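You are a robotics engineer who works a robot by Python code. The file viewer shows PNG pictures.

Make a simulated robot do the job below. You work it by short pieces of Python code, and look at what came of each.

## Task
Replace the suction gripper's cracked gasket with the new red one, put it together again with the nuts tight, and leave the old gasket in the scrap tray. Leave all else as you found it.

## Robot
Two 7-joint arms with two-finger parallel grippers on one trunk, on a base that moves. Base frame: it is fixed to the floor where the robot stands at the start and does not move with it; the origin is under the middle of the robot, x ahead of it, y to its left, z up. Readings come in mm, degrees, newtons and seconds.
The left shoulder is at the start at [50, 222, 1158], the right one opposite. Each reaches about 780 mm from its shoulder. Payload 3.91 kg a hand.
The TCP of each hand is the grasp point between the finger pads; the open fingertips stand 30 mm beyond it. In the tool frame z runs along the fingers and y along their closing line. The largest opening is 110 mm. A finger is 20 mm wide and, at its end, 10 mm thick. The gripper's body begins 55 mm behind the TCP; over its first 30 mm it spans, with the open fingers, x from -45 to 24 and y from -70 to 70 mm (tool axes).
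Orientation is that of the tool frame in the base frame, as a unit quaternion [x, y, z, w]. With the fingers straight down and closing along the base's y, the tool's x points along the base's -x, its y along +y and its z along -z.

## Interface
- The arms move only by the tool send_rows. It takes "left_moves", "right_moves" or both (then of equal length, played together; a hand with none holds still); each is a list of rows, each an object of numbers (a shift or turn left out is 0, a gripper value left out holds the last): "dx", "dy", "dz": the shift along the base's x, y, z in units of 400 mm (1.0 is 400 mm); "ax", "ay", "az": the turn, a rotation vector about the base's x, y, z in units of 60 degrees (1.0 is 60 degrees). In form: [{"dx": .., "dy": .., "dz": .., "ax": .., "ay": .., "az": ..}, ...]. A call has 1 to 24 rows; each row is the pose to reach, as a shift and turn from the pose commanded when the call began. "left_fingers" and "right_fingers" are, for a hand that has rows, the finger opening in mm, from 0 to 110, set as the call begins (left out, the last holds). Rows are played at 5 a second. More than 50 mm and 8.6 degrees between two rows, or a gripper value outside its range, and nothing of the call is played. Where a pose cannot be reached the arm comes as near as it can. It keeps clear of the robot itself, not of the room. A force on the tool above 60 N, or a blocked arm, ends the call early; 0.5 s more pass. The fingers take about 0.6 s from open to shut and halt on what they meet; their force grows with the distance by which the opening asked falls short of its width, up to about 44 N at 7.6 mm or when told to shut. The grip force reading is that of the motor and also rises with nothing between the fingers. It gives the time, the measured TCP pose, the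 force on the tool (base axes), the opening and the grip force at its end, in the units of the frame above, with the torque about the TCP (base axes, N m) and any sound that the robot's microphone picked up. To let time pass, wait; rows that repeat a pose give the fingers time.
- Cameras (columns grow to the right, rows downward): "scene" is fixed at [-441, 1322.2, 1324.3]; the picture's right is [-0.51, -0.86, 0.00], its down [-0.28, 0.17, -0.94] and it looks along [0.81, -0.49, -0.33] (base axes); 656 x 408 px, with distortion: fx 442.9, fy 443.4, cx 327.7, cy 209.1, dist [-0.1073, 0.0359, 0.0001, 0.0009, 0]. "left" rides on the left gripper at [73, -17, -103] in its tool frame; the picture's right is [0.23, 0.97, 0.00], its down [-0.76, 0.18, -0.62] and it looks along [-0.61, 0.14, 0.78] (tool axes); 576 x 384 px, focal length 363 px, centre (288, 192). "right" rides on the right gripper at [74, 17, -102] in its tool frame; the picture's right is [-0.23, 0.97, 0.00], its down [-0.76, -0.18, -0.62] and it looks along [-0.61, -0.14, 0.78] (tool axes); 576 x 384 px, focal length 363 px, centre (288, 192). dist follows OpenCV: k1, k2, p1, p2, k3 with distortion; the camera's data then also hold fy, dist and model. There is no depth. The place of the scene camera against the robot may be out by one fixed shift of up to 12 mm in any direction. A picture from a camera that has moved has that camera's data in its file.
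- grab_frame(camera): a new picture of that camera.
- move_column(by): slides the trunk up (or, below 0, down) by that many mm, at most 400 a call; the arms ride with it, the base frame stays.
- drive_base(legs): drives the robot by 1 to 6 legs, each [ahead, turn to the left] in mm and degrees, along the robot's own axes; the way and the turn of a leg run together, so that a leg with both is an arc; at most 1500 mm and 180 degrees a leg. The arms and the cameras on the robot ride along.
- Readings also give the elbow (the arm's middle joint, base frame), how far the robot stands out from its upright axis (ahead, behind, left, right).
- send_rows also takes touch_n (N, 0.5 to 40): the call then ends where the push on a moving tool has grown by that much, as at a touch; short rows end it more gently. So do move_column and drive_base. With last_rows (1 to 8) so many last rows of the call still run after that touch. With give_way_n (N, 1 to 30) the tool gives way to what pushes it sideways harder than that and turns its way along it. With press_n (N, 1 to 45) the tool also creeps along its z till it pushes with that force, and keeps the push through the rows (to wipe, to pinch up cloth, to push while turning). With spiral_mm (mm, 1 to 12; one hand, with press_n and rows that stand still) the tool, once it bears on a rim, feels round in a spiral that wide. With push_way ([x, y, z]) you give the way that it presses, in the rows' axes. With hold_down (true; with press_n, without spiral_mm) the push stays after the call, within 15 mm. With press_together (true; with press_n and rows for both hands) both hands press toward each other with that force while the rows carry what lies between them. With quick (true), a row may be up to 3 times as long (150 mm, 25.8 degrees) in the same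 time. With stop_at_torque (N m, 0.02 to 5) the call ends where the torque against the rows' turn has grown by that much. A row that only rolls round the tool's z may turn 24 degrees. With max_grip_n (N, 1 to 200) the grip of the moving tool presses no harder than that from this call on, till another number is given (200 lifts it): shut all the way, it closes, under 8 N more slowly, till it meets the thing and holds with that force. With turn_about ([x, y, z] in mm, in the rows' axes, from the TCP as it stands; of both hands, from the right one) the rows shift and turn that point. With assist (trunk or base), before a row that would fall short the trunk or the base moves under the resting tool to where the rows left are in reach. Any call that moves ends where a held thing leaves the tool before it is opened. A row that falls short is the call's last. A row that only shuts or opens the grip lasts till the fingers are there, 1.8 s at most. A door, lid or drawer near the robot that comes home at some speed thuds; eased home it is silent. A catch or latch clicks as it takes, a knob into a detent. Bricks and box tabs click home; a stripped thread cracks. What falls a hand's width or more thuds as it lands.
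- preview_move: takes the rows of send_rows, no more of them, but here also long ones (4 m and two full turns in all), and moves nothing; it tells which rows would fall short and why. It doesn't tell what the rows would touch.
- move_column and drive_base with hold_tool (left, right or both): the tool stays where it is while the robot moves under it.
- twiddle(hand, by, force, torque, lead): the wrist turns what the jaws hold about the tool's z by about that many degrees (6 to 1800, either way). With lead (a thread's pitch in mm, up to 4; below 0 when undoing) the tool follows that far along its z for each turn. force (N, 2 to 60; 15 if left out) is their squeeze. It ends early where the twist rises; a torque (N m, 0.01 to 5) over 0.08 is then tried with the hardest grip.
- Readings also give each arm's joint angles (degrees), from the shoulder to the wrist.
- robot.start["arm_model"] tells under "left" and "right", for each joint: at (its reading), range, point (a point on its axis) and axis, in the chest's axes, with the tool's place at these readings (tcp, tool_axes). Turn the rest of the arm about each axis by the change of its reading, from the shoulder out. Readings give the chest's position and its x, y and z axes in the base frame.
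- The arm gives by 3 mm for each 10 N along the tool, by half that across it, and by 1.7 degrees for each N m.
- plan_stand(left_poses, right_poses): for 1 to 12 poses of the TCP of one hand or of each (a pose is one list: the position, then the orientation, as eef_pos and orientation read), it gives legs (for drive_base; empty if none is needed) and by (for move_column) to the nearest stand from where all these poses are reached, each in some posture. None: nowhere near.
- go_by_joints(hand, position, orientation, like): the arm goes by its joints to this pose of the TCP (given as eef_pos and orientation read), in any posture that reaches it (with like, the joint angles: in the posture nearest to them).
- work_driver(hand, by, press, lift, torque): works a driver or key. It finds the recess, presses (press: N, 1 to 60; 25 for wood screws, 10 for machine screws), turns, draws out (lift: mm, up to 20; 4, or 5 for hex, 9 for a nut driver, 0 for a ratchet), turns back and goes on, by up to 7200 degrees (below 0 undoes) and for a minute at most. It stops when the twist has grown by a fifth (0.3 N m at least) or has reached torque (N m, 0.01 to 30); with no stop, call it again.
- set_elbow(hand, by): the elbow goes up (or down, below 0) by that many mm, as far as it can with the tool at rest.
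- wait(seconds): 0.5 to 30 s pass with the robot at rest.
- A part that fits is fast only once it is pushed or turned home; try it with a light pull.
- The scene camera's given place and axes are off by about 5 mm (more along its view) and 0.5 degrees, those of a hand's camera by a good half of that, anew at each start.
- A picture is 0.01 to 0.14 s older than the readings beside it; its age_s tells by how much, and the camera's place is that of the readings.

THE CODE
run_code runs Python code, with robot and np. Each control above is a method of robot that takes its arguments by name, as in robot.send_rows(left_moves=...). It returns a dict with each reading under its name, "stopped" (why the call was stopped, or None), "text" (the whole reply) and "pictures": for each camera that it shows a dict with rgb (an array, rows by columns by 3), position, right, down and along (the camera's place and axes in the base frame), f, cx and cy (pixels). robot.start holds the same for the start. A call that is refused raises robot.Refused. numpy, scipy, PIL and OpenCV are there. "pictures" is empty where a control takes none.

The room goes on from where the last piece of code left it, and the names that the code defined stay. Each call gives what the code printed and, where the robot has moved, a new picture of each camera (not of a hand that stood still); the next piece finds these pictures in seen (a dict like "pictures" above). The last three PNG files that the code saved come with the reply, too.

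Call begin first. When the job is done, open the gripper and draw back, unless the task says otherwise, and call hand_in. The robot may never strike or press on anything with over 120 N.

Request:
begin()

```text
The code runs in /workdir/runs/start0.
clock: 0.0
left_eef_pos: [316.4, 430.0, 1172.4]
left_orientation: [0.0, 1.0, 0.0, 0.001]
left_contact_force: [0.6, -0.5, 0.6]
left_moment: [-0.02, 0.0, 0.01]
left_grip_width: 110.0
left_finger_force: 0.0
left_joint angles: [11.2, 114.6, 9.3, 103.1, 119.2, -103.5, 16.3]
left_elbow: [44.7, 491.9, 1286.1]
right_eef_pos: [341.2, 19.6, 1169.8]
right_orientation: [0.0, 1.0, 0.001, 0.0]
right_contact_force: [-0.4, 1.0, -0.1]
right_moment: [-0.02, 0.0, 0.02]
right_grip_width: 110.0
right_finger_force: 0.0
right_joint angles: [108.9, 9.3, -72.0, 94.2, -68.7, 108.5, -88.6]
right_elbow: [328.5, -249.9, 1255.7]
trunk travel left (down, up): [-400.0, 82.0]
robot x, y, heading: [3.7, -1.4, -0.1]
stands out: [399.0, 293.0, 559.0, 310.0]
chest position: [-0.3, 0.1, 1158.2]
chest axes: [[1.0, 0.0, 0.0], [0.0, 1.0, 0.0], [0.0, 0.0, 1.0]]
at 0 s; pictures: scene, right, left
```

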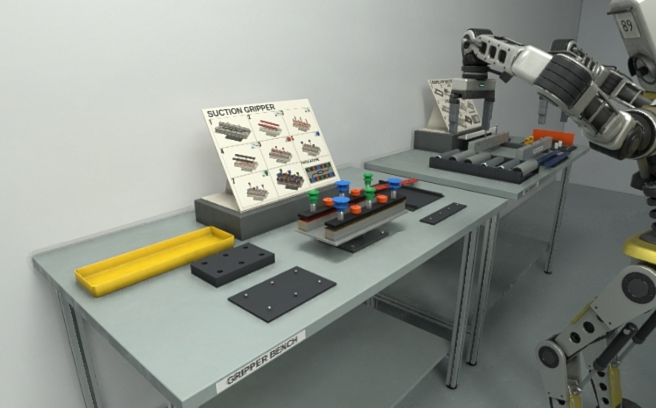

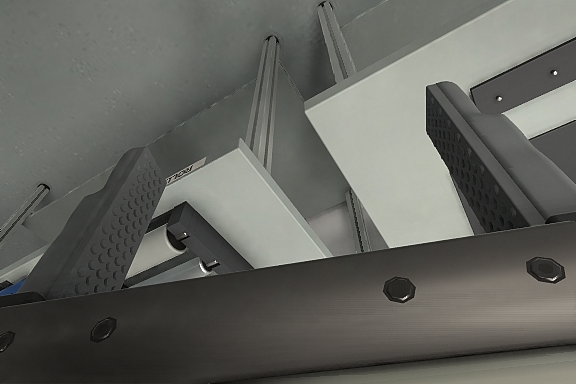

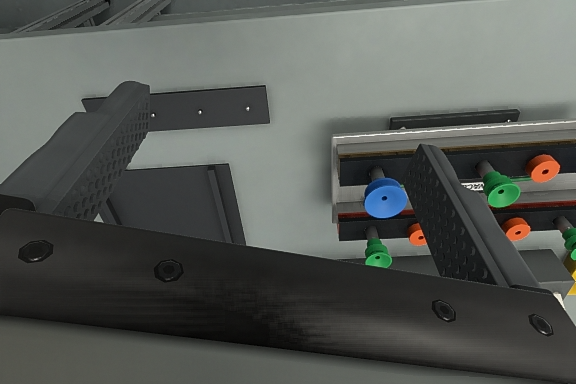

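```python
from PIL import Image
import json
s=robot.start
print(s.keys())
print(s['text'])
print(s['arm_model'])
for k,p in s['pictures'].items():
    print(k,{a:b for a,b in p.items() if a!='rgb'})
im=Image.fromarray(s['pictures']['scene']['rgb'])
im.crop((180,90,480,290)).resize((1500,1000),Image.LANCZOS).save('a.png')
im.resize((1640,1020),Image.LANCZOS).save('b.png')
```

```text
dict_keys(['stopped', 'text', 'clock', 'left_eef_pos', 'left_orientation', 'left_contact_force', 'left_moment', 'left_grip_width', 'left_finger_force', 'left_joint angles', 'left_elbow', 'right_eef_pos', 'right_orientation', 'right_contact_force', 'right_moment', 'right_grip_width', 'right_finger_force', 'right_joint angles', 'right_elbow', 'trunk travel left (down, up)', 'robot x, y, heading', 'stands out', 'chest position', 'chest axes', 'pictures', 'arm_model'])
clock: 0.0
left_eef_pos: [316.4, 430.0, 1172.4]
left_orientation: [0.0, 1.0, 0.0, 0.001]
left_contact_force: [0.6, -0.5, 0.6]
left_moment: [-0.02, 0.0, 0.01]
left_grip_width: 110.0
left_finger_force: 0.0
left_joint angles: [11.2, 114.6, 9.3, 103.1, 119.2, -103.5, 16.3]
left_elbow: [44.7, 491.9, 1286.1]
right_eef_pos: [341.2, 19.6, 1169.8]
right_orientation: [0.0, 1.0, 0.001, 0.0]
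right_contact_force: [-0.4, 1.0, -0.1]
right_moment: [-0.02, 0.0, 0.02]
right_grip_width: 110.0
right_finger_force: 0.0
right_joint angles: [108.9, 9.3, -72.0, 94.2, -68.7, 108.5, -88.6]
right_elbow: [328.5, -249.9, 1255.7]
trunk travel left (down, up): [-400.0, 82.0]
robot x, y, heading: [3.7, -1.4, -0.1]
stands out: [399.0, 293.0, 559.0, 310.0]
chest position: [-0.3, 0.1, 1158.2]
chest axes: [[1.0, 0.0, 0.0], [0.0, 1.0, 0.0], [0.0, 0.0, 1.0]]
{'left': {'at': [11.19, 114.62, 9.29, 103.1, 119.19, -103.49, 16.31], 'range': [[-66.0, 170.0], [-23.0, 147.0], [-147.0, 147.0], [2.0, 144.0], [-164.0, 164.0], [-115.0, 115.0], [-172.0, 172.0]], 'point': [[50.0, 157.8, 0.0], [50.0, 222.2, 0.0], [42.8, 303.4, 36.5], [44.7, 491.4, 128.3], [133.4, 483.8, 159.4], [316.3, 430.6, 205.3], [316.3, 430.6, 150.3]], 'axis': [[0.0, -1.0, 0.0], [0.981, 0.0, 0.1941], [0.0809, -0.9091, -0.4087], [0.3325, 0.4111, -0.8488], [-0.9335, 0.2716, -0.2342], [-0.2793, -0.9602, 0.0], [-0.001, 0.0003, 1.0]], 'slides': [False, False, False, False, False, False, False], 'tcp': [316.4, 430.6, 15.3], 'tool_axes': [[-1.0, -0.0016, -0.001], [-0.0016, 1.0, -0.0003], [0.001, -0.0003, -1.0]]}, 'right': {'at': [108.92, 9.31, -71.97, 94.17, -68.73, 108.52, -88.57], 'range': [[-66.0, 170.0], [-23.0, 147.0], [-147.0, 147.0], [2.0, 144.0], [-164.0, 164.0], [-115.0, 115.0], [-172.0, 172.0]], 'point': [[50.0, -157.8, 0.0], [50.0, -222.2, 0.0], [133.3, -236.7, 28.6], [328.7, -251.6, 102.1], [345.3, -166.2, 138.3], [340.8, 19.4, 200.7], [340.8, 19.5, 145.7]], 'axis': [[0.0, -1.0, 0.0], [0.3243, 0.0, -0.9459], [0.9335, -0.1618, 0.3201], [-0.3558, -0.3054, 0.8832], [-0.0229, 0.9476, 0.3185], [-0.9997, -0.0241, -0.0002], [0.0002, 0.001, -1.0]], 'slides': [False, False, False, False, False, False, False], 'tcp': [340.8, 19.6, 10.7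], 'tool_axes': [[-1.0, 0.0009, -0.0002], [0.0009, 1.0, 0.001], [0.0002, 0.001, -1.0]]}}
scene {'position': array([-441. , 1322.2, 1324.3]), 'right': array([-0.5144, -0.8575,  0.    ]), 'down': array([-0.2815,  0.1689, -0.9446]), 'along': array([ 0.81  , -0.4859, -0.3283]), 'f': 442.9, 'cx': 327.7, 'cy': 209.1, 'fy': 443.4, 'dist': array([-1.073e-01,  3.590e-02,  1.000e-04,  9.000e-04,  0.000e+00]), 'model': 'radial', 'age_s': 0.039}
right {'position': array([ 268.4,   36.9, 1271.5]), 'right': array([0.2297, 0.9732, 0.0014]), 'down': array([ 0.7606, -0.1804,  0.6236]), 'along': array([ 0.6071, -0.1421, -0.7818]), 'f': 363.2, 'cx': 288.0, 'cy': 192.0, 'age_s': 0.035}
left {'position': array([ 243.2,  411.4, 1277.2]), 'right': array([-2.301e-01,  9.732e-01, -8.000e-04]), 'down': array([0.7605, 0.1804, 0.6237]), 'along': array([ 0.6071,  0.1428, -0.7816]), 'f': 363.2, 'cx': 288.0, 'cy': 192.0, 'age_s': 0.049}
at 0 s; pictures: a.png, b.png
```

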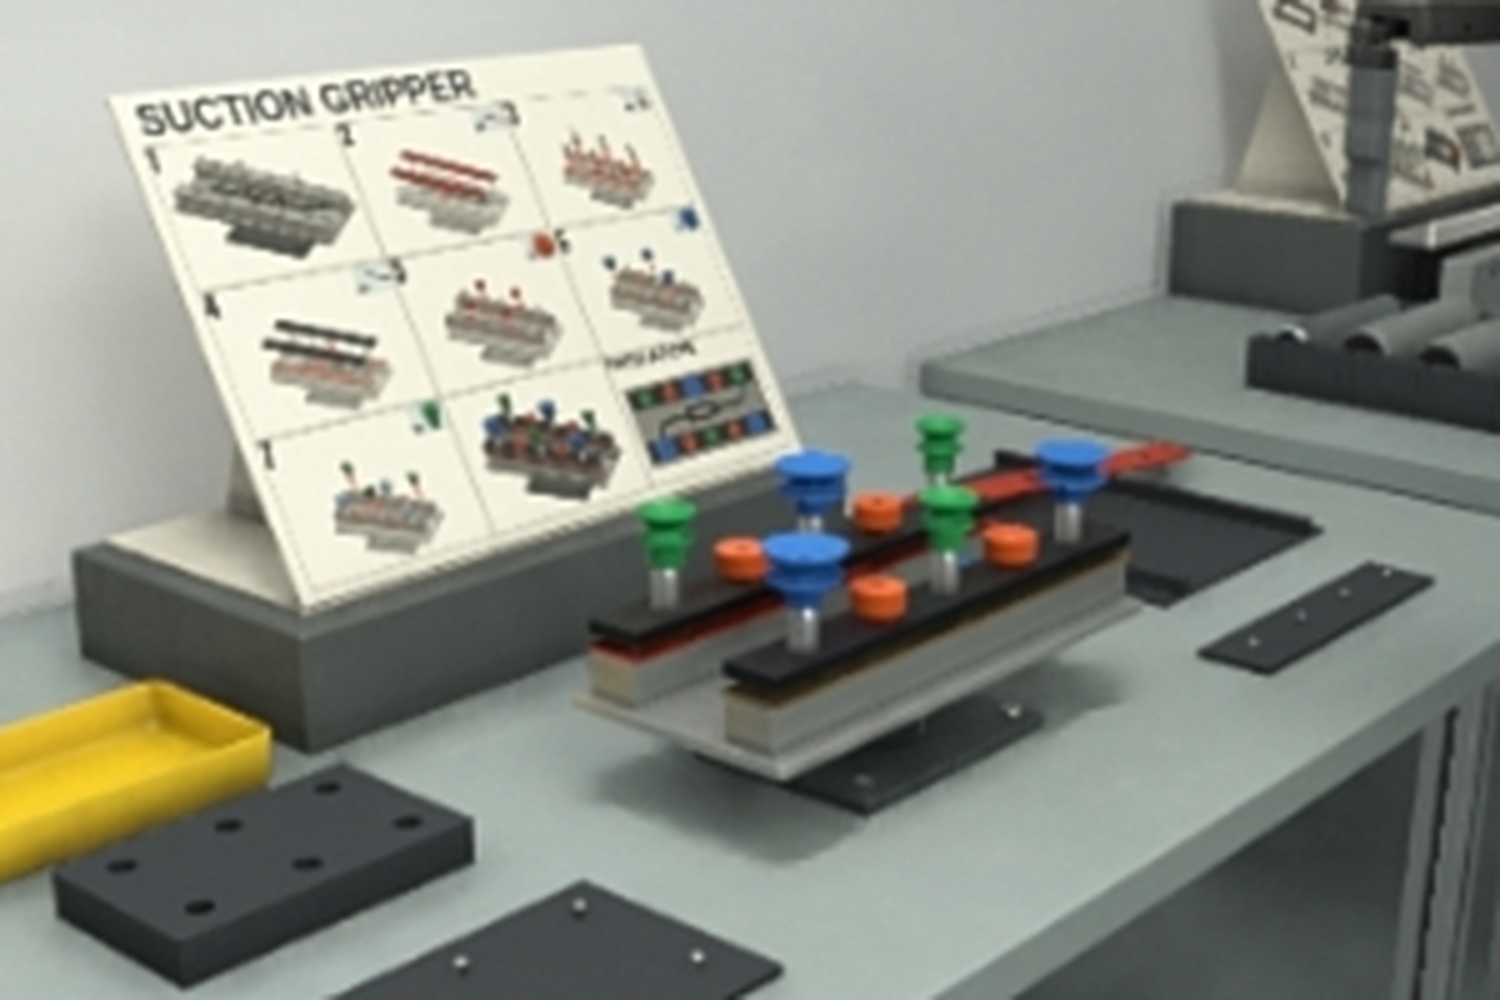

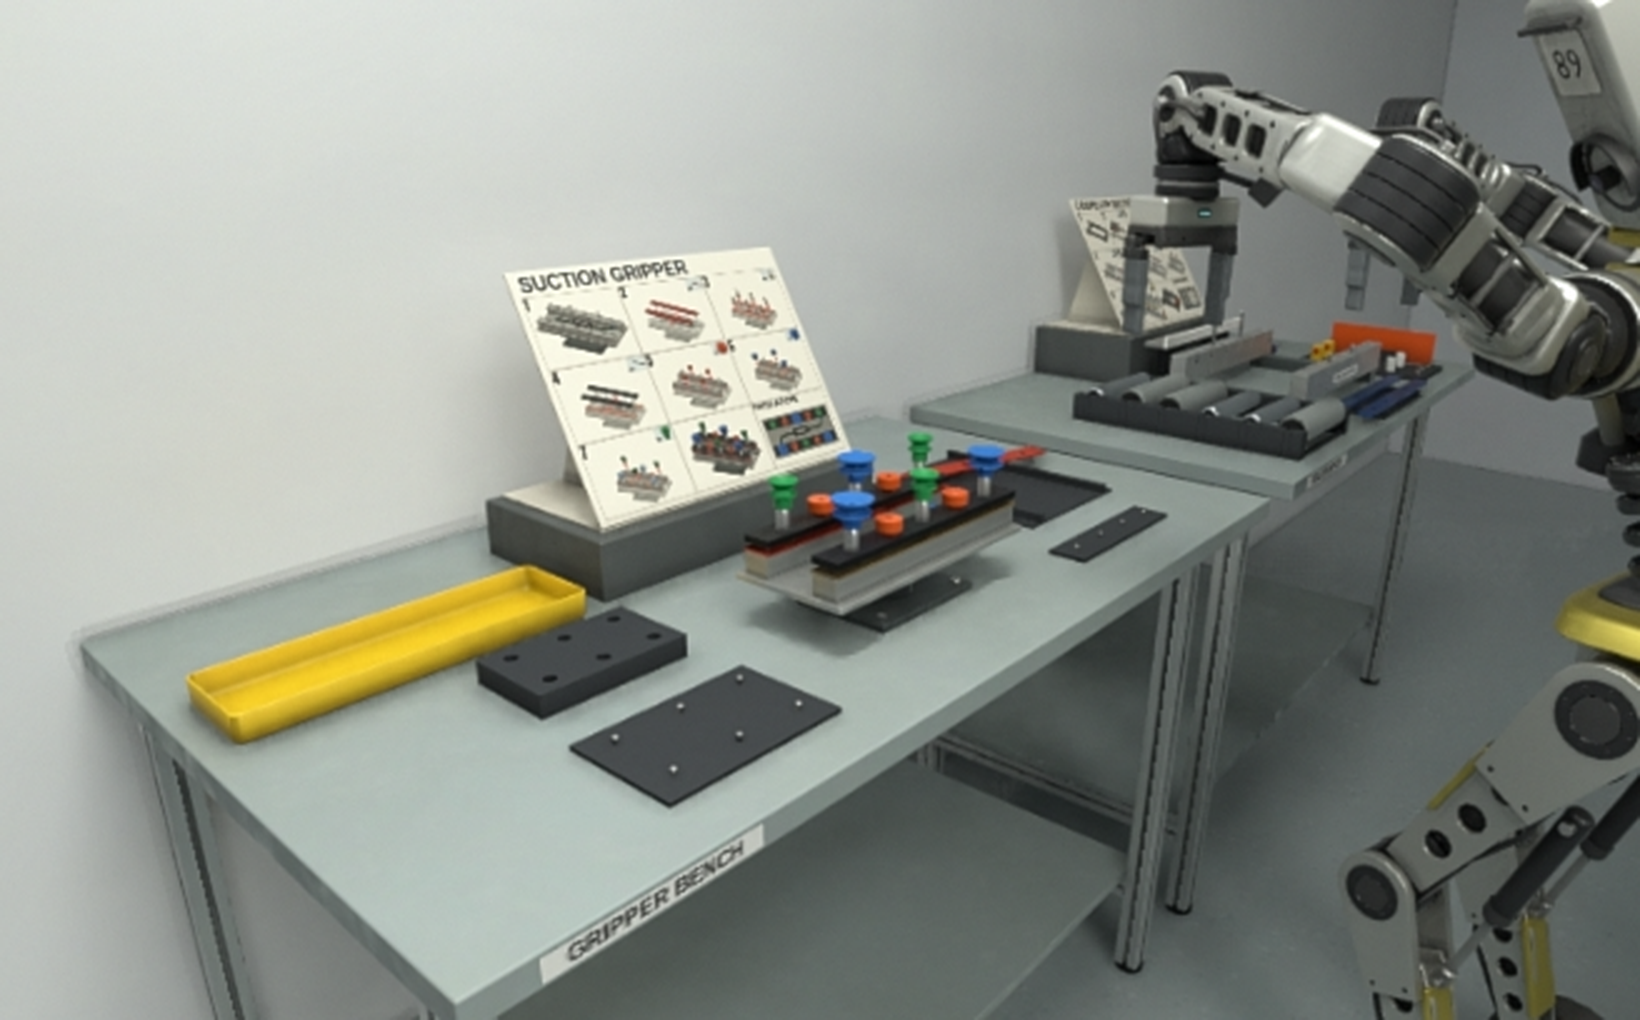

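```python
import cv2
from scipy.spatial.transform import Rotation as Rot
def ray(p,u,v):
    if 'dist' in p and p['dist'] is not None:
        K=np.array([[p['f'],0,p['cx']],[0,p.get('fy',p['f']),p['cy']],[0,0,1]])
        x,y=cv2.undistortPoints(np.array([[[u,v]]],float),K,np.array(p['dist']))[0,0]
    else:
        x=(u-p['cx'])/p['f'];y=(v-p['cy'])/p['f']
    d=np.array(p['along'])+x*np.array(p['right'])+y*np.array(p['down'])
    return np.array(p['position'],float),d/np.linalg.norm(d)
def onz(p,u,v,z):
    o,d=ray(p,u,v);return o+d*(z-o[2])/d[2]
def tri(obs):
    A=np.zeros((3,3));b=np.zeros(3);rs=[]
    for p,u,v in obs:
        o,d=ray(p,u,v);M=np.eye(3)-np.outer(d,d);A+=M;b+=M@o;rs.append((o,M))
    X=np.linalg.solve(A,b)
    return X,[round(float(np.linalg.norm(M@(X-o))),1) for o,M in rs]
def proj(p,X):
    d=np.array(X,float)-p['position']
    x=d@p['right']/(d@p['along']);y=d@p['down']/(d@p['along'])
    if 'dist' in p and p['dist'] is not None:
        k1,k2,p1,p2,k3=p['dist'];r2=x*x+y*y;k=1+k1*r2+k2*r2*r2+k3*r2**3
        x,y=x*k+2*p1*x*y+p2*(r2+2*x*x),y*k+p1*(r2+2*y*y)+2*p2*x*y
    return np.array([p['cx']+p['f']*x,p['cy']+p.get('fy',p['f'])*y])
np.set_printoptions(precision=1,suppress=True)
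S=s['pictures']['scene'];L=s['pictures']['left'];R=s['pictures']['right']
print('blue',tri([(S,180+1072/5,90+452/5),(L,385,199)]))
print('green',tri([(S,180+948/5,90+497/5),(L,503,191)]))
print('greenfar',tri([(S,180+940/5,90+425/5),(L,378,260)]))
print('nutplate corner',tri([(S,180+1200/5,90+655/5),(L,269,123)]),tri([(S,180+1268/5,90+672/5),(L,266,86)]))
print('bench corner',tri([(S,1270/2.5,500/2.5),(R,305,103)]))
```

```text
blue (array([456. , 565.7, 997.7]), [8.6, 8.6])
green (array([418.8, 676.5, 998.1]), [8.7, 8.7])
greenfar (array([543.8, 593.1, 997.2]), [6.8, 6.8])
nutplate corner (array([474.1, 442.8, 852.5]), [7.3, 7.3]) (array([426.3, 430.4, 854.7]), [9.1, 9.1])
bench corner (array([476.7,  18.2, 845.5]), [11.9, 11.9])
at 0 s; pictures: none, as the robot has not moved
```

```python
for n,(u,v) in dict(c_fr=(1270,500),c_fl=(455,1005),c_bl=(80,635),c_br=(878,415),tray1=(238,740),tray2=(585,612),blk1=(542,717),blk2=(687,655),blk3=(478,682),
  pl1=(670,805),pl2=(841,711),pl3=(743,667),pl4=(570,748),np1=(1080,562),np2=(1167,517),base1=(882,631),base2=(971,585),stand1=(603,600),stand2=(490,556),b2c=(1295,488),b2c2=(1480,365)).items():
    print(n,onz(S,u/2.5,v/2.5,850))
# top-down rectified view
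def ortho(p,x0,x1,y0,y1,z,res=1.0):
    xs=np.arange(x1,x0,-res);ys=np.arange(y1,y0,-res)
    X,Y=np.meshgrid(xs,ys,indexing='ij')
    P=np.stack([X,Y,np.full_like(X,z)],-1).reshape(-1,3).astype(float)
    d=P-p['position'];w=d@p['along'];x=d@p['right']/w;y=d@p['down']/w
    if p.get('dist') is not None:
        k1,k2,p1,p2,k3=p['dist'];r2=x*x+y*y;k=1+k1*r2+k2*r2*r2
        x,y=x*k,y*k
    u=(p['cx']+p['f']*x).reshape(X.shape).astype(np.float32);v=(p['cy']+p.get('fy',p['f'])*y).reshape(X.shape).astype(np.float32)
    u[(w<=0).reshape(X.shape)]=-10
    return cv2.remap(p['rgb'],u,v,cv2.INTER_CUBIC)
Image.fromarray(ortho(S,-200,1200,-200,1500,850,1.2)).save('a.png')
```

```text
c_fr [485.9  24.5 850. ]
c_fl [ 100.2 1247.3  850. ]
c_bl [ 821.2 1468.9  850. ]
c_br [1184.5  222.8  850. ]
tray1 [ 501.2 1335.   850. ]
tray2 [609.7 982.8 850. ]
blk1 [ 411.2 1093.5  850. ]
blk2 [459.5 932.2 850. ]
blk3 [ 505.8 1125.1  850. ]
pl1 [ 229.9 1051.6  850. ]
pl2 [288.  862.6 850. ]
pl3 [408.6 897.1 850. ]
pl4 [ 348.5 1089.5  850. ]
np1 [447.7 427.3 850. ]
np2 [510.1 209.3 850. ]
base1 [408.4 738.1 850. ]
base2 [458.6 583.4 850. ]
stand1 [630.7 954.6 850. ]
stand2 [ 829.5 1025.7  850. ]
b2c [503.9 -56.5 850. ]
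b2c2 [  898.9 -1295.3   850. ]
at 0 s; pictures: a.png
```

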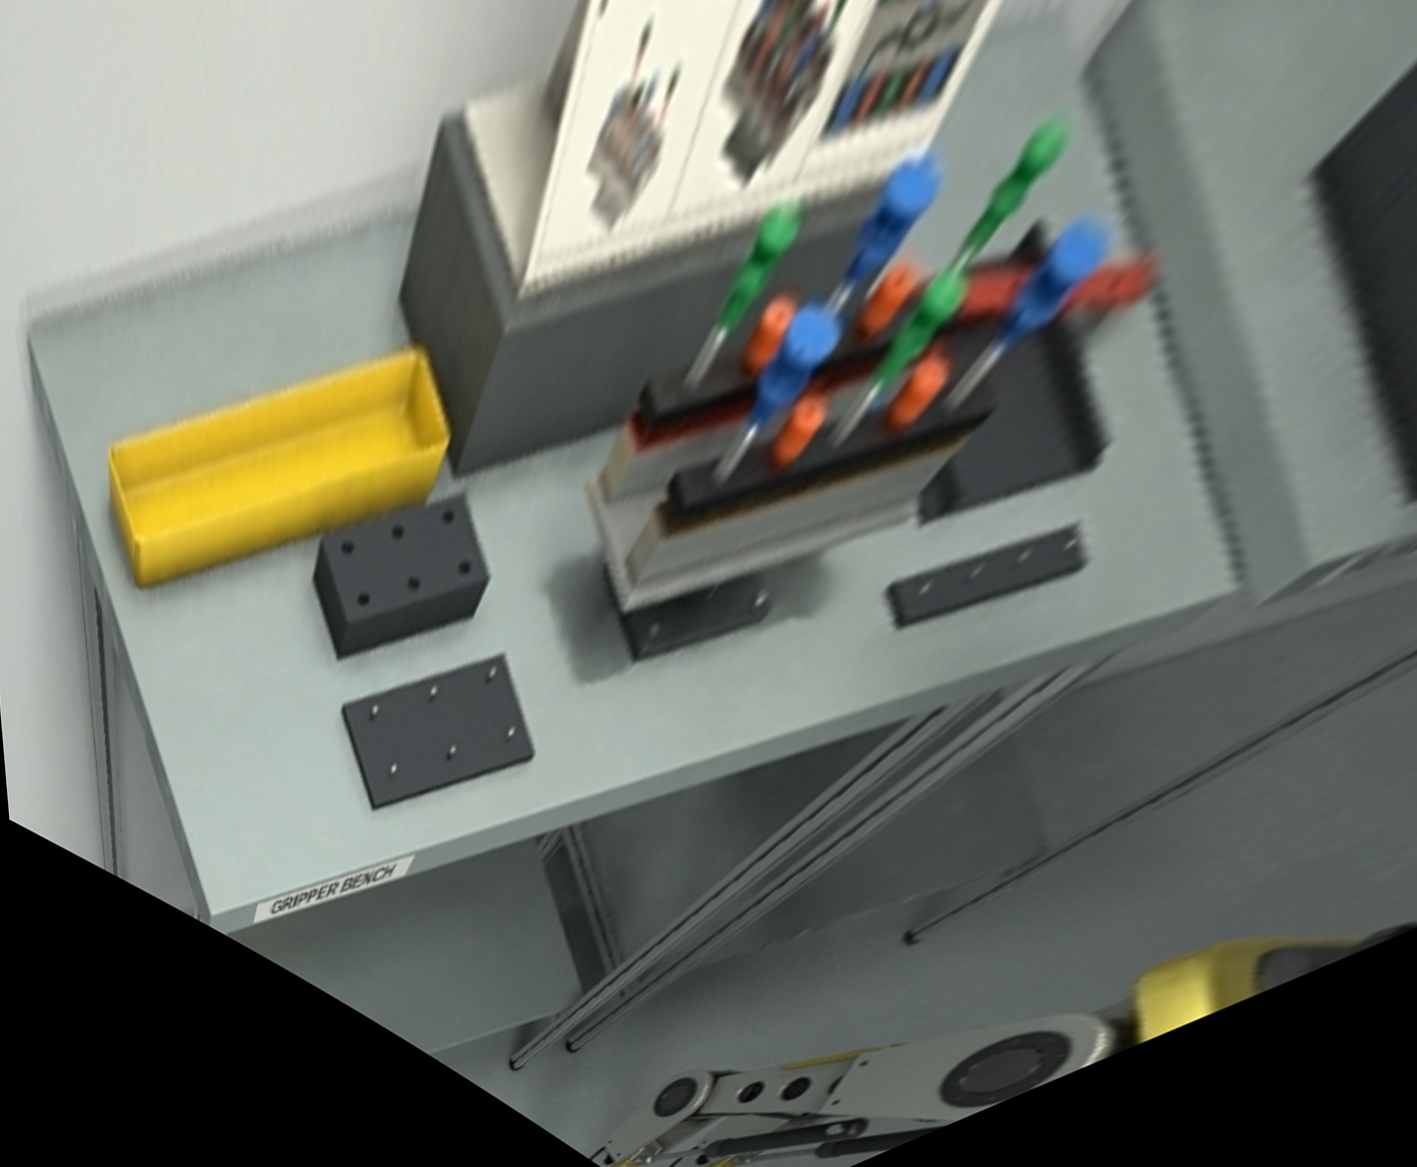

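```python
r=robot.drive_base(legs=[[0,107.6],[470,0],[0,-90]])
print(r['text'])
```

```text
clock: 11.2
left_eef_pos: [0.6, 959.3, 1173.1]
left_orientation: [-0.17, 0.986, 0.001, 0.001]
left_contact_force: [-0.2, -0.4, -0.4]
left_moment: [0.0, 0.0, 0.0]
left_grip_width: 110.0
left_finger_force: 0.0
left_joint angles: [11.1, 114.6, 9.4, 103.0, 119.2, -103.4, 16.2]
left_elbow: [-274.3, 926.0, 1288.4]
right_eef_pos: [159.8, 578.6, 1169.5]
right_orientation: [-0.168, 0.986, 0.001, 0.0]
right_contact_force: [-0.6, 0.1, -0.3]
right_moment: [-0.01, 0.02, 0.0]
right_grip_width: 110.0
right_finger_force: 0.0
right_joint angles: [108.9, 9.3, -72.0, 94.1, -68.8, 108.5, -88.6]
right_elbow: [239.8, 319.0, 1258.9]
trunk travel left (down, up): [-400.0, 82.0]
robot x, y, heading: [-153.9, 447.5, 19.6]
stands out: [399.0, 293.0, 559.0, 310.0]
chest position: [-154.3, 448.2, 1157.6]
chest axes: [[0.9434, 0.3318, 0.0001], [-0.3318, 0.9434, -0.0002], [-0.0002, 0.0002, 1.0]]
at 11 s; pictures: scene, right, left
```

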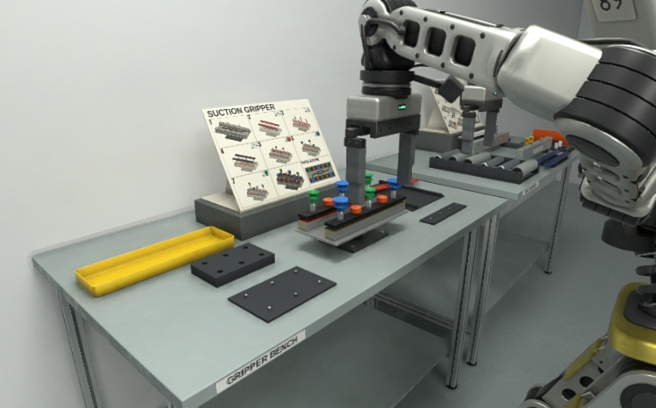

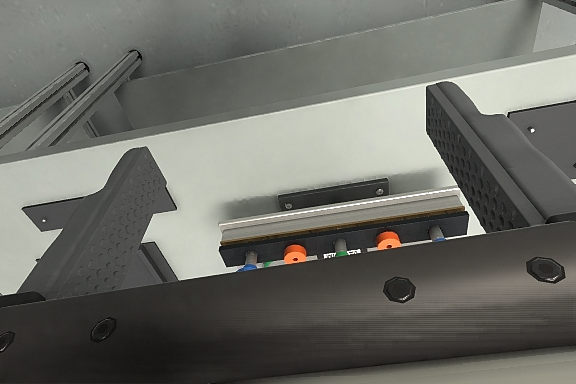

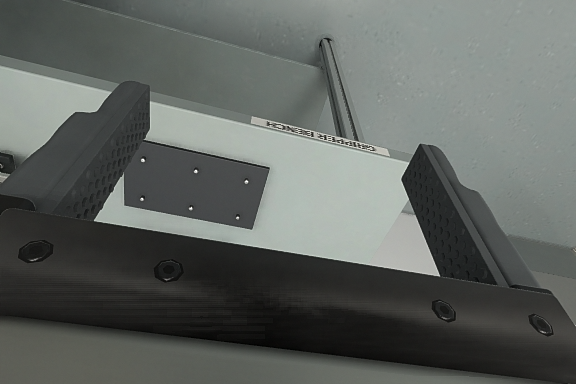

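```python
TH=np.radians(17.5)
def Bm(): return np.array([[np.cos(TH),-np.sin(TH),0],[np.sin(TH),np.cos(TH),0],[0,0,1]])
def W(p): return Bm()@np.array(p,float)      # bench -> base
def B(p): return Bm().T@np.array(p,float)    # base -> bench
DOWN=Rot.from_quat([0,1,0,0])
def ori(yaw=0,pitch=0,roll=0):
    # yaw about z (from bench axes); pitch>0 tips the fingers toward the tool's "ahead" (-x tool)
    return Rot.from_euler('z',np.degrees(TH)+yaw,degrees=True)*Rot.from_euler('y',-pitch,degrees=True)*Rot.from_euler('x',roll,degrees=True)*DOWN
last=r
def upd(x):
    global last
    last=x;return x
def pose(h): return np.array(last[h+'_eef_pos'],float),Rot.from_quat(last[h+'_orientation'])
def mkrows(dp,rv,step=40,astep=7.5,n=None):
    if n is None: n=int(max(1,np.ceil(np.linalg.norm(dp)/step),np.ceil(np.degrees(np.linalg.norm(rv))/astep)))
    return [row(dp*(i+1)/n,rv*(i+1)/n) for i in range(n)]
def row(dp,rv=(0,0,0)):
    a=np.degrees(rv)/60;d=np.array(dp)/400
    return dict(dx=float(d[0]),dy=float(d[1]),dz=float(d[2]),ax=float(a[0]),ay=float(a[1]),az=float(a[2]))
def st(h,x=None):
    x=x or last
    p=B(x[h+'_eef_pos']);Rr=Rot.from_quat(x[h+'_orientation'])
    e=(Rot.from_euler('z',-np.degrees(TH),degrees=True)*Rr*DOWN.inv()).as_euler('ZYX',degrees=True)*[1,-1,1]
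    print(h,'uvz',p,'ypr',e,'F',B(x[h+'_contact_force']),'M',np.array2string(B(x[h+'_moment']),precision=2),'w',x[h+'_grip_width'],'gf',x[h+'_finger_force'],'t',x['clock'],'STOP:' if x['stopped'] else '',x['stopped'] or '')
def extra(x):
    ls=[l for l in x['text'].split('\n') if not any(l.startswith(k) for k in ['clock','left_','right_','trunk travel','robot x','stands out','chest '])]
    if ls: print('   >>',' | '.join(ls))
def send(h,rows,f=None,quiet=False,**kw):
    a={h+'_moves':rows}
    if f is not None: a[h+'_fingers']=f
    x=upd(robot.send_rows(**a,**kw))
    if not quiet: st(h)
    extra(x)
    return x
def goto(h,p=None,Rt=None,f=None,step=40,astep=7.5,quiet=False,**kw):
    p0,R0=pose(h)
    pt=p0 if p is None else W(p)
    Rt=R0 if Rt is None else Rt
    dp=pt-p0;rv=(Rt*R0.inv()).as_rotvec()
    n=int(max(1,np.ceil(np.linalg.norm(dp)/step),np.ceil(np.degrees(np.linalg.norm(rv))/astep)))
    k=int(np.ceil(n/24))
    for i in range(k):
        x=send(h,mkrows(dp/k,rv/k,step,astep),f,quiet=quiet or i<k-1,**kw)
        if x['stopped']: 
            if quiet or i<k-1: st(h)
            break
    return x
def prev(h,p,Rt):
    p0,R0=pose(h);dp=W(p)-p0;rv=(Rt*R0.inv()).as_rotvec()
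    n=int(min(24,max(1,np.ceil(np.linalg.norm(dp)/40),np.ceil(np.degrees(np.linalg.norm(rv))/7.5))))
    x=robot.preview_move(**{h+'_moves':mkrows(dp,rv,n=n)})
    print(x['text'])
def rel(h,d,f=None,step=40,**kw):
    return send(h,mkrows(W(d),np.zeros(3),step),f,**kw)
def shot(c):
    x=robot.grab_frame(camera=c);return x['pictures'][c]
def save(p,name,box=None,k=2,flip=False):
    im=Image.fromarray(p['rgb'])
    if box: im=im.crop(box)
    im=im.resize((int(im.width*k),int(im.height*k)),Image.BICUBIC)
    if flip: im=im.rotate(180)
    im.save(name)
st('left');st('right');print(B([-153.9,447.5,0]))
R1=seen['right'];L1=seen['left']
prev('right',[500,480,1180],ori(0,30))
```

```text
left uvz [ 289.   914.7 1173.1] ypr [2.1 0.1 0.1] F [-0.3 -0.3 -0.4] M [0. 0. 0.] w 110.0 gf 0.0 t 11.2  
right uvz [ 326.4  503.8 1169.5] ypr [1.8 0.  0.1] F [-0.5  0.3 -0.3] M [-0.    0.02  0.  ] w 110.0 gf 0.0 t 11.2  
[-12.2 473.1   0. ]
every row is in reach
at 11 s; pictures: scene
```

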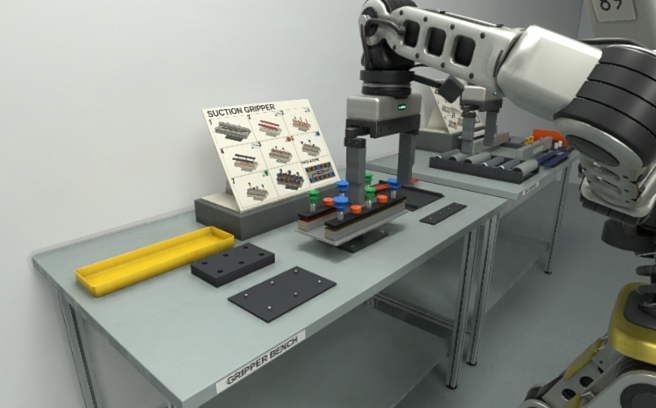

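```python
x=goto('right',[500,480,1180],ori(0,35))
R2=shot('right');save(R2,'a.png',k=2.5,flip=True)
```

```text
right uvz [ 501.9  479.8 1178.7] ypr [ 0.2 34.8 -0.4] F [ 0.7 -0.3 -0.4] M [-0.03 -0.   -0.02] w 110.0 gf 0.1 t 12.8  
   >> right joints allow a turn about the tool's z of: [290.0, -60.0]
at 13 s; pictures: scene, right, a.png
```

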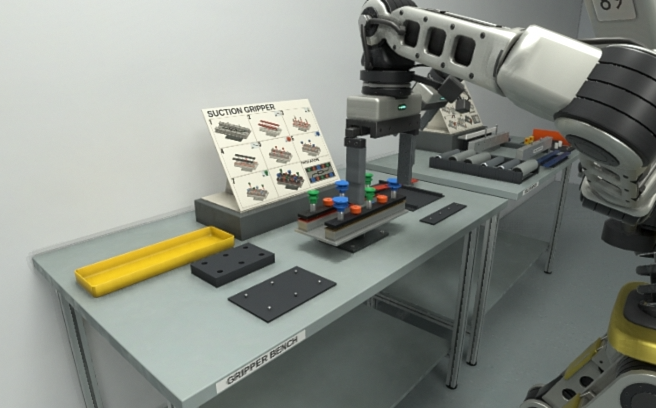

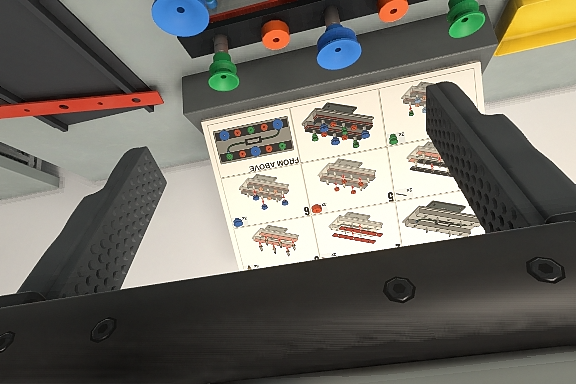

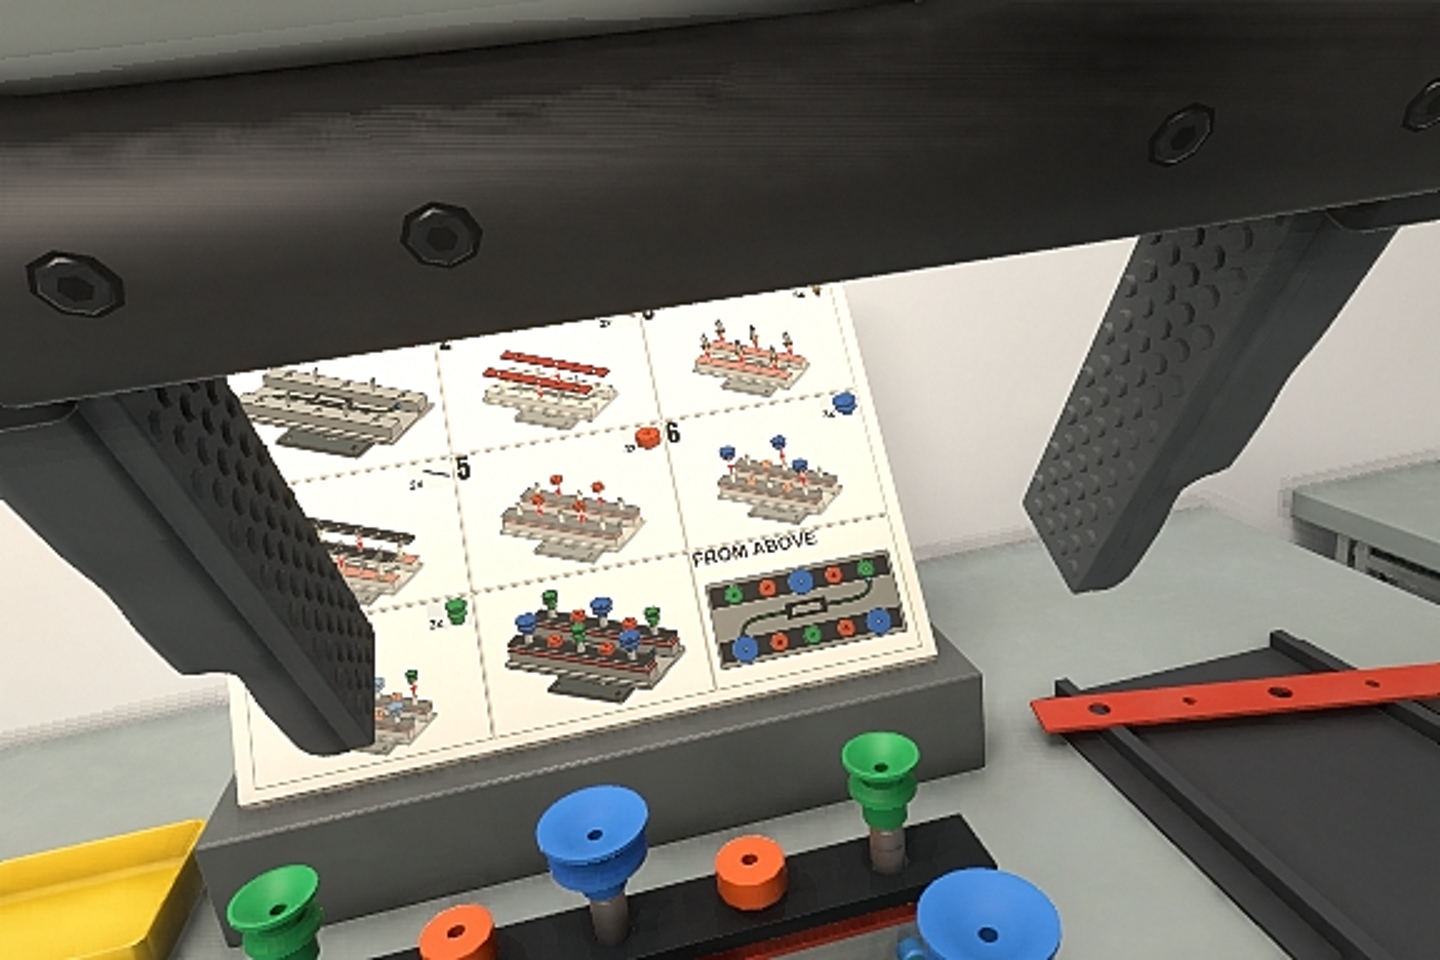

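```python
x=goto('left',[330,760,1170],ori(-75,-5))
L2=shot('left');save(L2,'a.png',k=2,flip=True)
print(x['text'])
```

```text
left uvz [ 330.2  757.8 1170.9] ypr [-75.2  -5.1  -0.3] F [ 0.3 -0.4  0.8] M [ 0.01 -0.    0.04] w 110.0 gf 0.0 t 15.5  
   >> left joints allow a turn about the tool's z of: [140.0, -220.0]
clock: 15.5
left_eef_pos: [87.1, 822.0, 1170.9]
left_orientation: [0.482, 0.875, 0.019, -0.04]
left_contact_force: [0.4, -0.3, 0.8]
left_moment: [0.01, 0.0, 0.04]
left_grip_width: 110.0
left_finger_force: 0.0
left_joint angles: [-17.9, 132.1, 39.2, 109.9, 129.4, -93.0, -36.5]
left_elbow: [-179.3, 902.1, 1351.9]
right_eef_pos: [334.7, 608.5, 1178.8]
right_orientation: [-0.146, 0.943, 0.043, 0.296]
right_contact_force: [1.6, 0.5, 0.4]
right_moment: [-0.03, -0.01, 0.0]
right_grip_width: 110.0
right_finger_force: 0.0
right_joint angles: [115.0, 14.0, -88.5, 86.7, -99.9, 89.8, -105.9]
right_elbow: [233.6, 290.3, 1284.6]
left joints allow a turn about the tool's z of: [140.0, -220.0]
trunk travel left (down, up): [-400.0, 82.0]
robot x, y, heading: [-153.9, 447.4, 19.6]
stands out: [544.0, 293.0, 509.0, 331.0]
chest position: [-154.3, 447.1, 1159.1]
chest axes: [[0.9434, 0.3316, -0.0001], [-0.3316, 0.9434, 0.0], [0.0, 0.0001, 1.0]]
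at 16 s; pictures: scene, left, a.png
```

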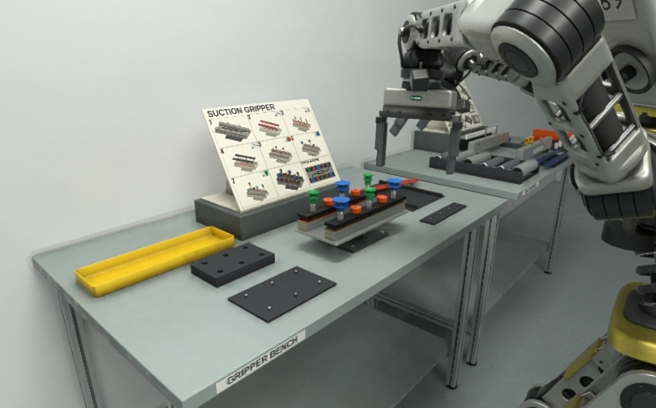

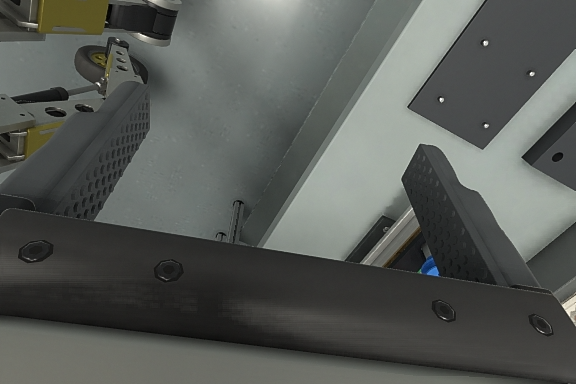

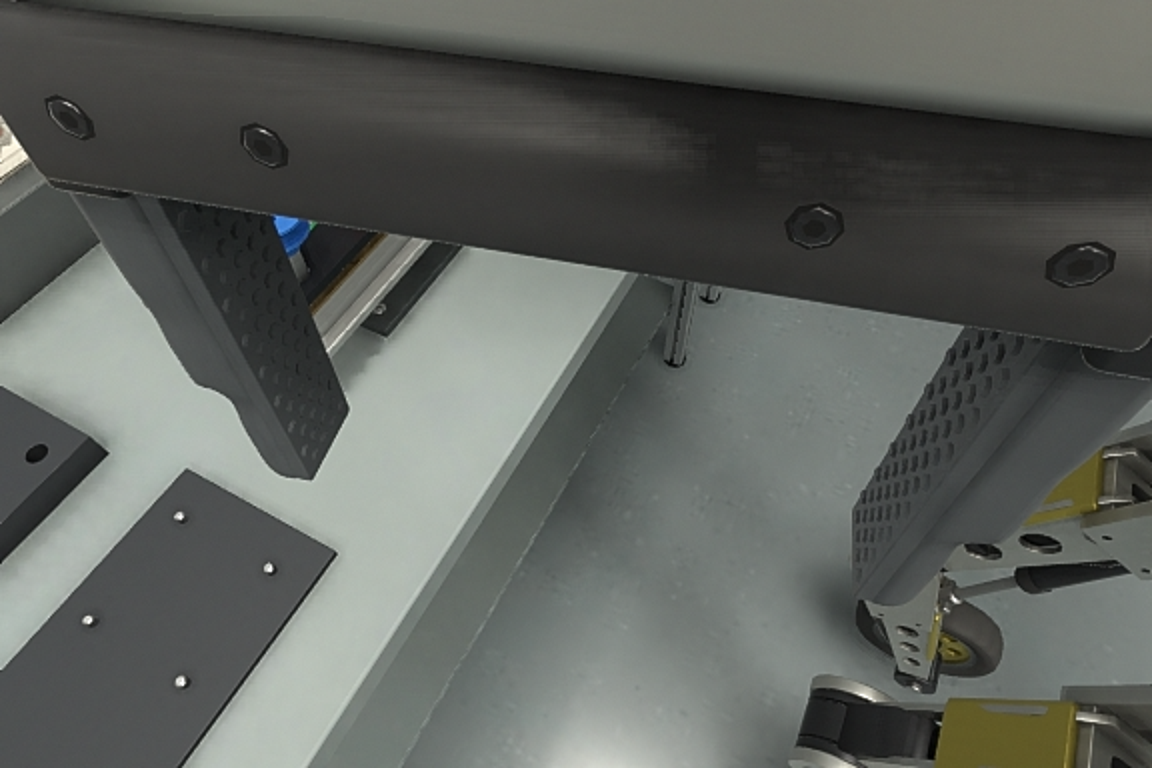

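```python
S2=seen['scene']
for yy in (100,150,200):
    o,d=ray(S,538,355);print('knee front start',o+d*(yy-o[1])/d[1])
for z in (350,450,550): print(z,B(onz(L2,181,10,z)))
print('wheel',B(onz(L2,148,75,100)))
print('leg foot',B(onz(L2,238,203,0)),B(onz(S,452,388,0)))
for z in (150,250,350):print('shelf',B(onz(L2,320,100,z)),B(onz(S,420,375,z)))
print('edge',B(onz(L2,340,125,850)),B(onz(L2,262,243,850)),B(onz(L2,415,10,850)))
```

```text
knee front start [223.9 100.  389.3]
knee front start [196.7 150.  427.5]
knee front start [169.5 200.  465.8]
350 [144.1 607.3 350. ]
450 [160.6 629.9 450. ]
550 [177.1 652.4 550. ]
wheel [ 70.3 322.2 100. ]
leg foot [545.1 -77.   -0. ] [568.8 -72.7   0. ]
shelf [587.4 519.4 150. ] [633.  107.5 150. ]
shelf [561.8 545.8 250. ] [577.2 217.  250. ]
shelf [536.1 572.1 350. ] [521.3 326.5 350. ]
edge [446.8 687.6 850. ] [444.5 463.6 850. ] [447.4 836.3 850. ]
at 16 s; pictures: none, as the robot has not moved
```

```python
x=goto('left',[330,800,1170],ori(0,0))
x=goto('right',[450,400,1180],ori(0,20))
r=upd(robot.drive_base(legs=[[190,-2]]))
print(r['stopped'],r['robot x, y, heading'],B(list(r['robot x, y, heading'][:2])+[0]));st('left');st('right')
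```

```text
left uvz [ 330.4  800.5 1169.3] ypr [ 0.1 -0.   0. ] F [-0.6 -0.   1. ] M [ 0.01 -0.01 -0.01] w 110.0 gf 0.0 t 18.2  
   >> left joints allow a turn about the tool's z of: [210.0, -150.0]
right uvz [ 448.8  400.3 1179.5] ypr [-0.2 20.4  0.5] F [0.3 0.1 0.4] M [-0.01  0.    0.01] w 110.0 gf 0.1 t 19.4  
   >> right joints allow a turn about the tool's z of: [280.0, -60.0]
None [27.7, 507.8, 17.2] [179.1 476.    0. ]
left uvz [ 532.   789.7 1169.6] ypr [-2.   0.   0.1] F [ 1.   0.1 -0.1] M [-0.    0.02  0.04] w 110.0 gf 0.1 t 21.3  
right uvz [ 635.8  383.8 1178.8] ypr [-2.4 20.4  0.4] F [-0.1  0.8  0. ] M [ 0.   -0.02 -0.05] w 110.0 gf 0.1 t 21.3
at 21 s; pictures: scene, right, left
```

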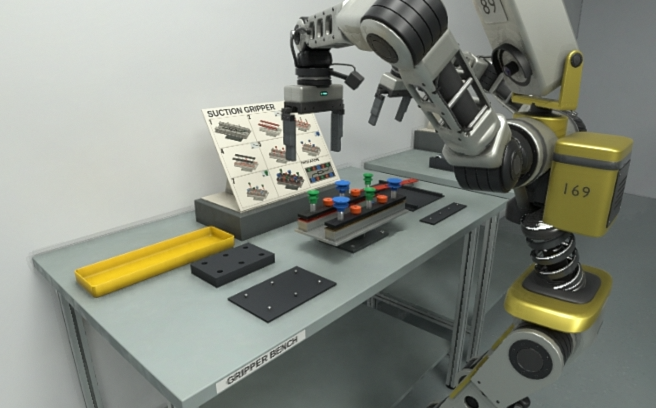

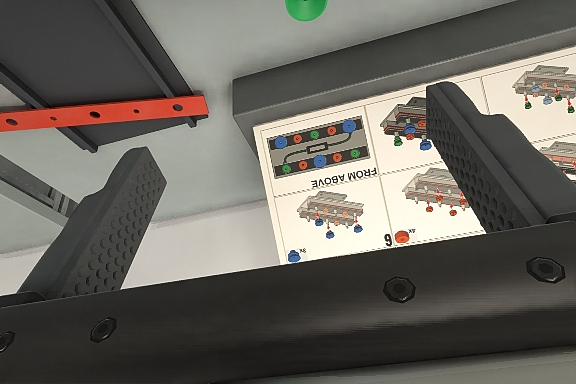

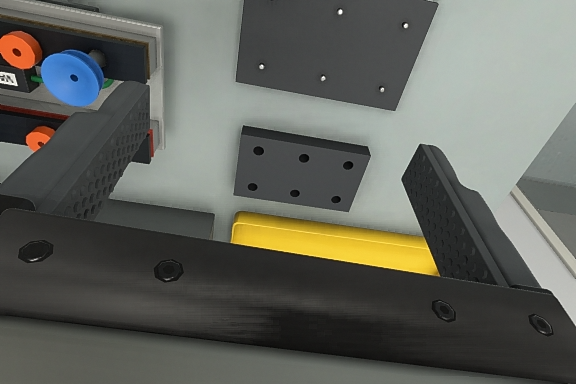

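```python
R3=seen['right'];L3=seen['left']
x=goto('right',[760,440,1200],ori(0,48))
R4=shot('right');save(R4,'a.png',box=(60,0,576,290),k=3,flip=True)
x=goto('right',[760,590,1190],ori(0,45))
R5=shot('right');save(R5,'b.png',box=(60,0,576,290),k=3,flip=True)
```

```text
right uvz [ 763.4  439.7 1199.9] ypr [ 0.1 47.9 -0. ] F [-0.4 -0.7  0. ] M [ 0.03 -0.02  0.  ] w 110.0 gf 0.1 t 22.5  
   >> right joints allow a turn about the tool's z of: [310.0, -60.0]
right uvz [ 756.2  591.8 1191.3] ypr [ 0.1 45.1 -0.3] F [-0.1  0.4 -0.3] M [-0.04  0.02 -0.01] w 110.0 gf 0.1 t 23.7  
   >> right joints allow a turn about the tool's z of: [300.0, -60.0]
at 24 s; pictures: scene, right, a.png, b.png
```

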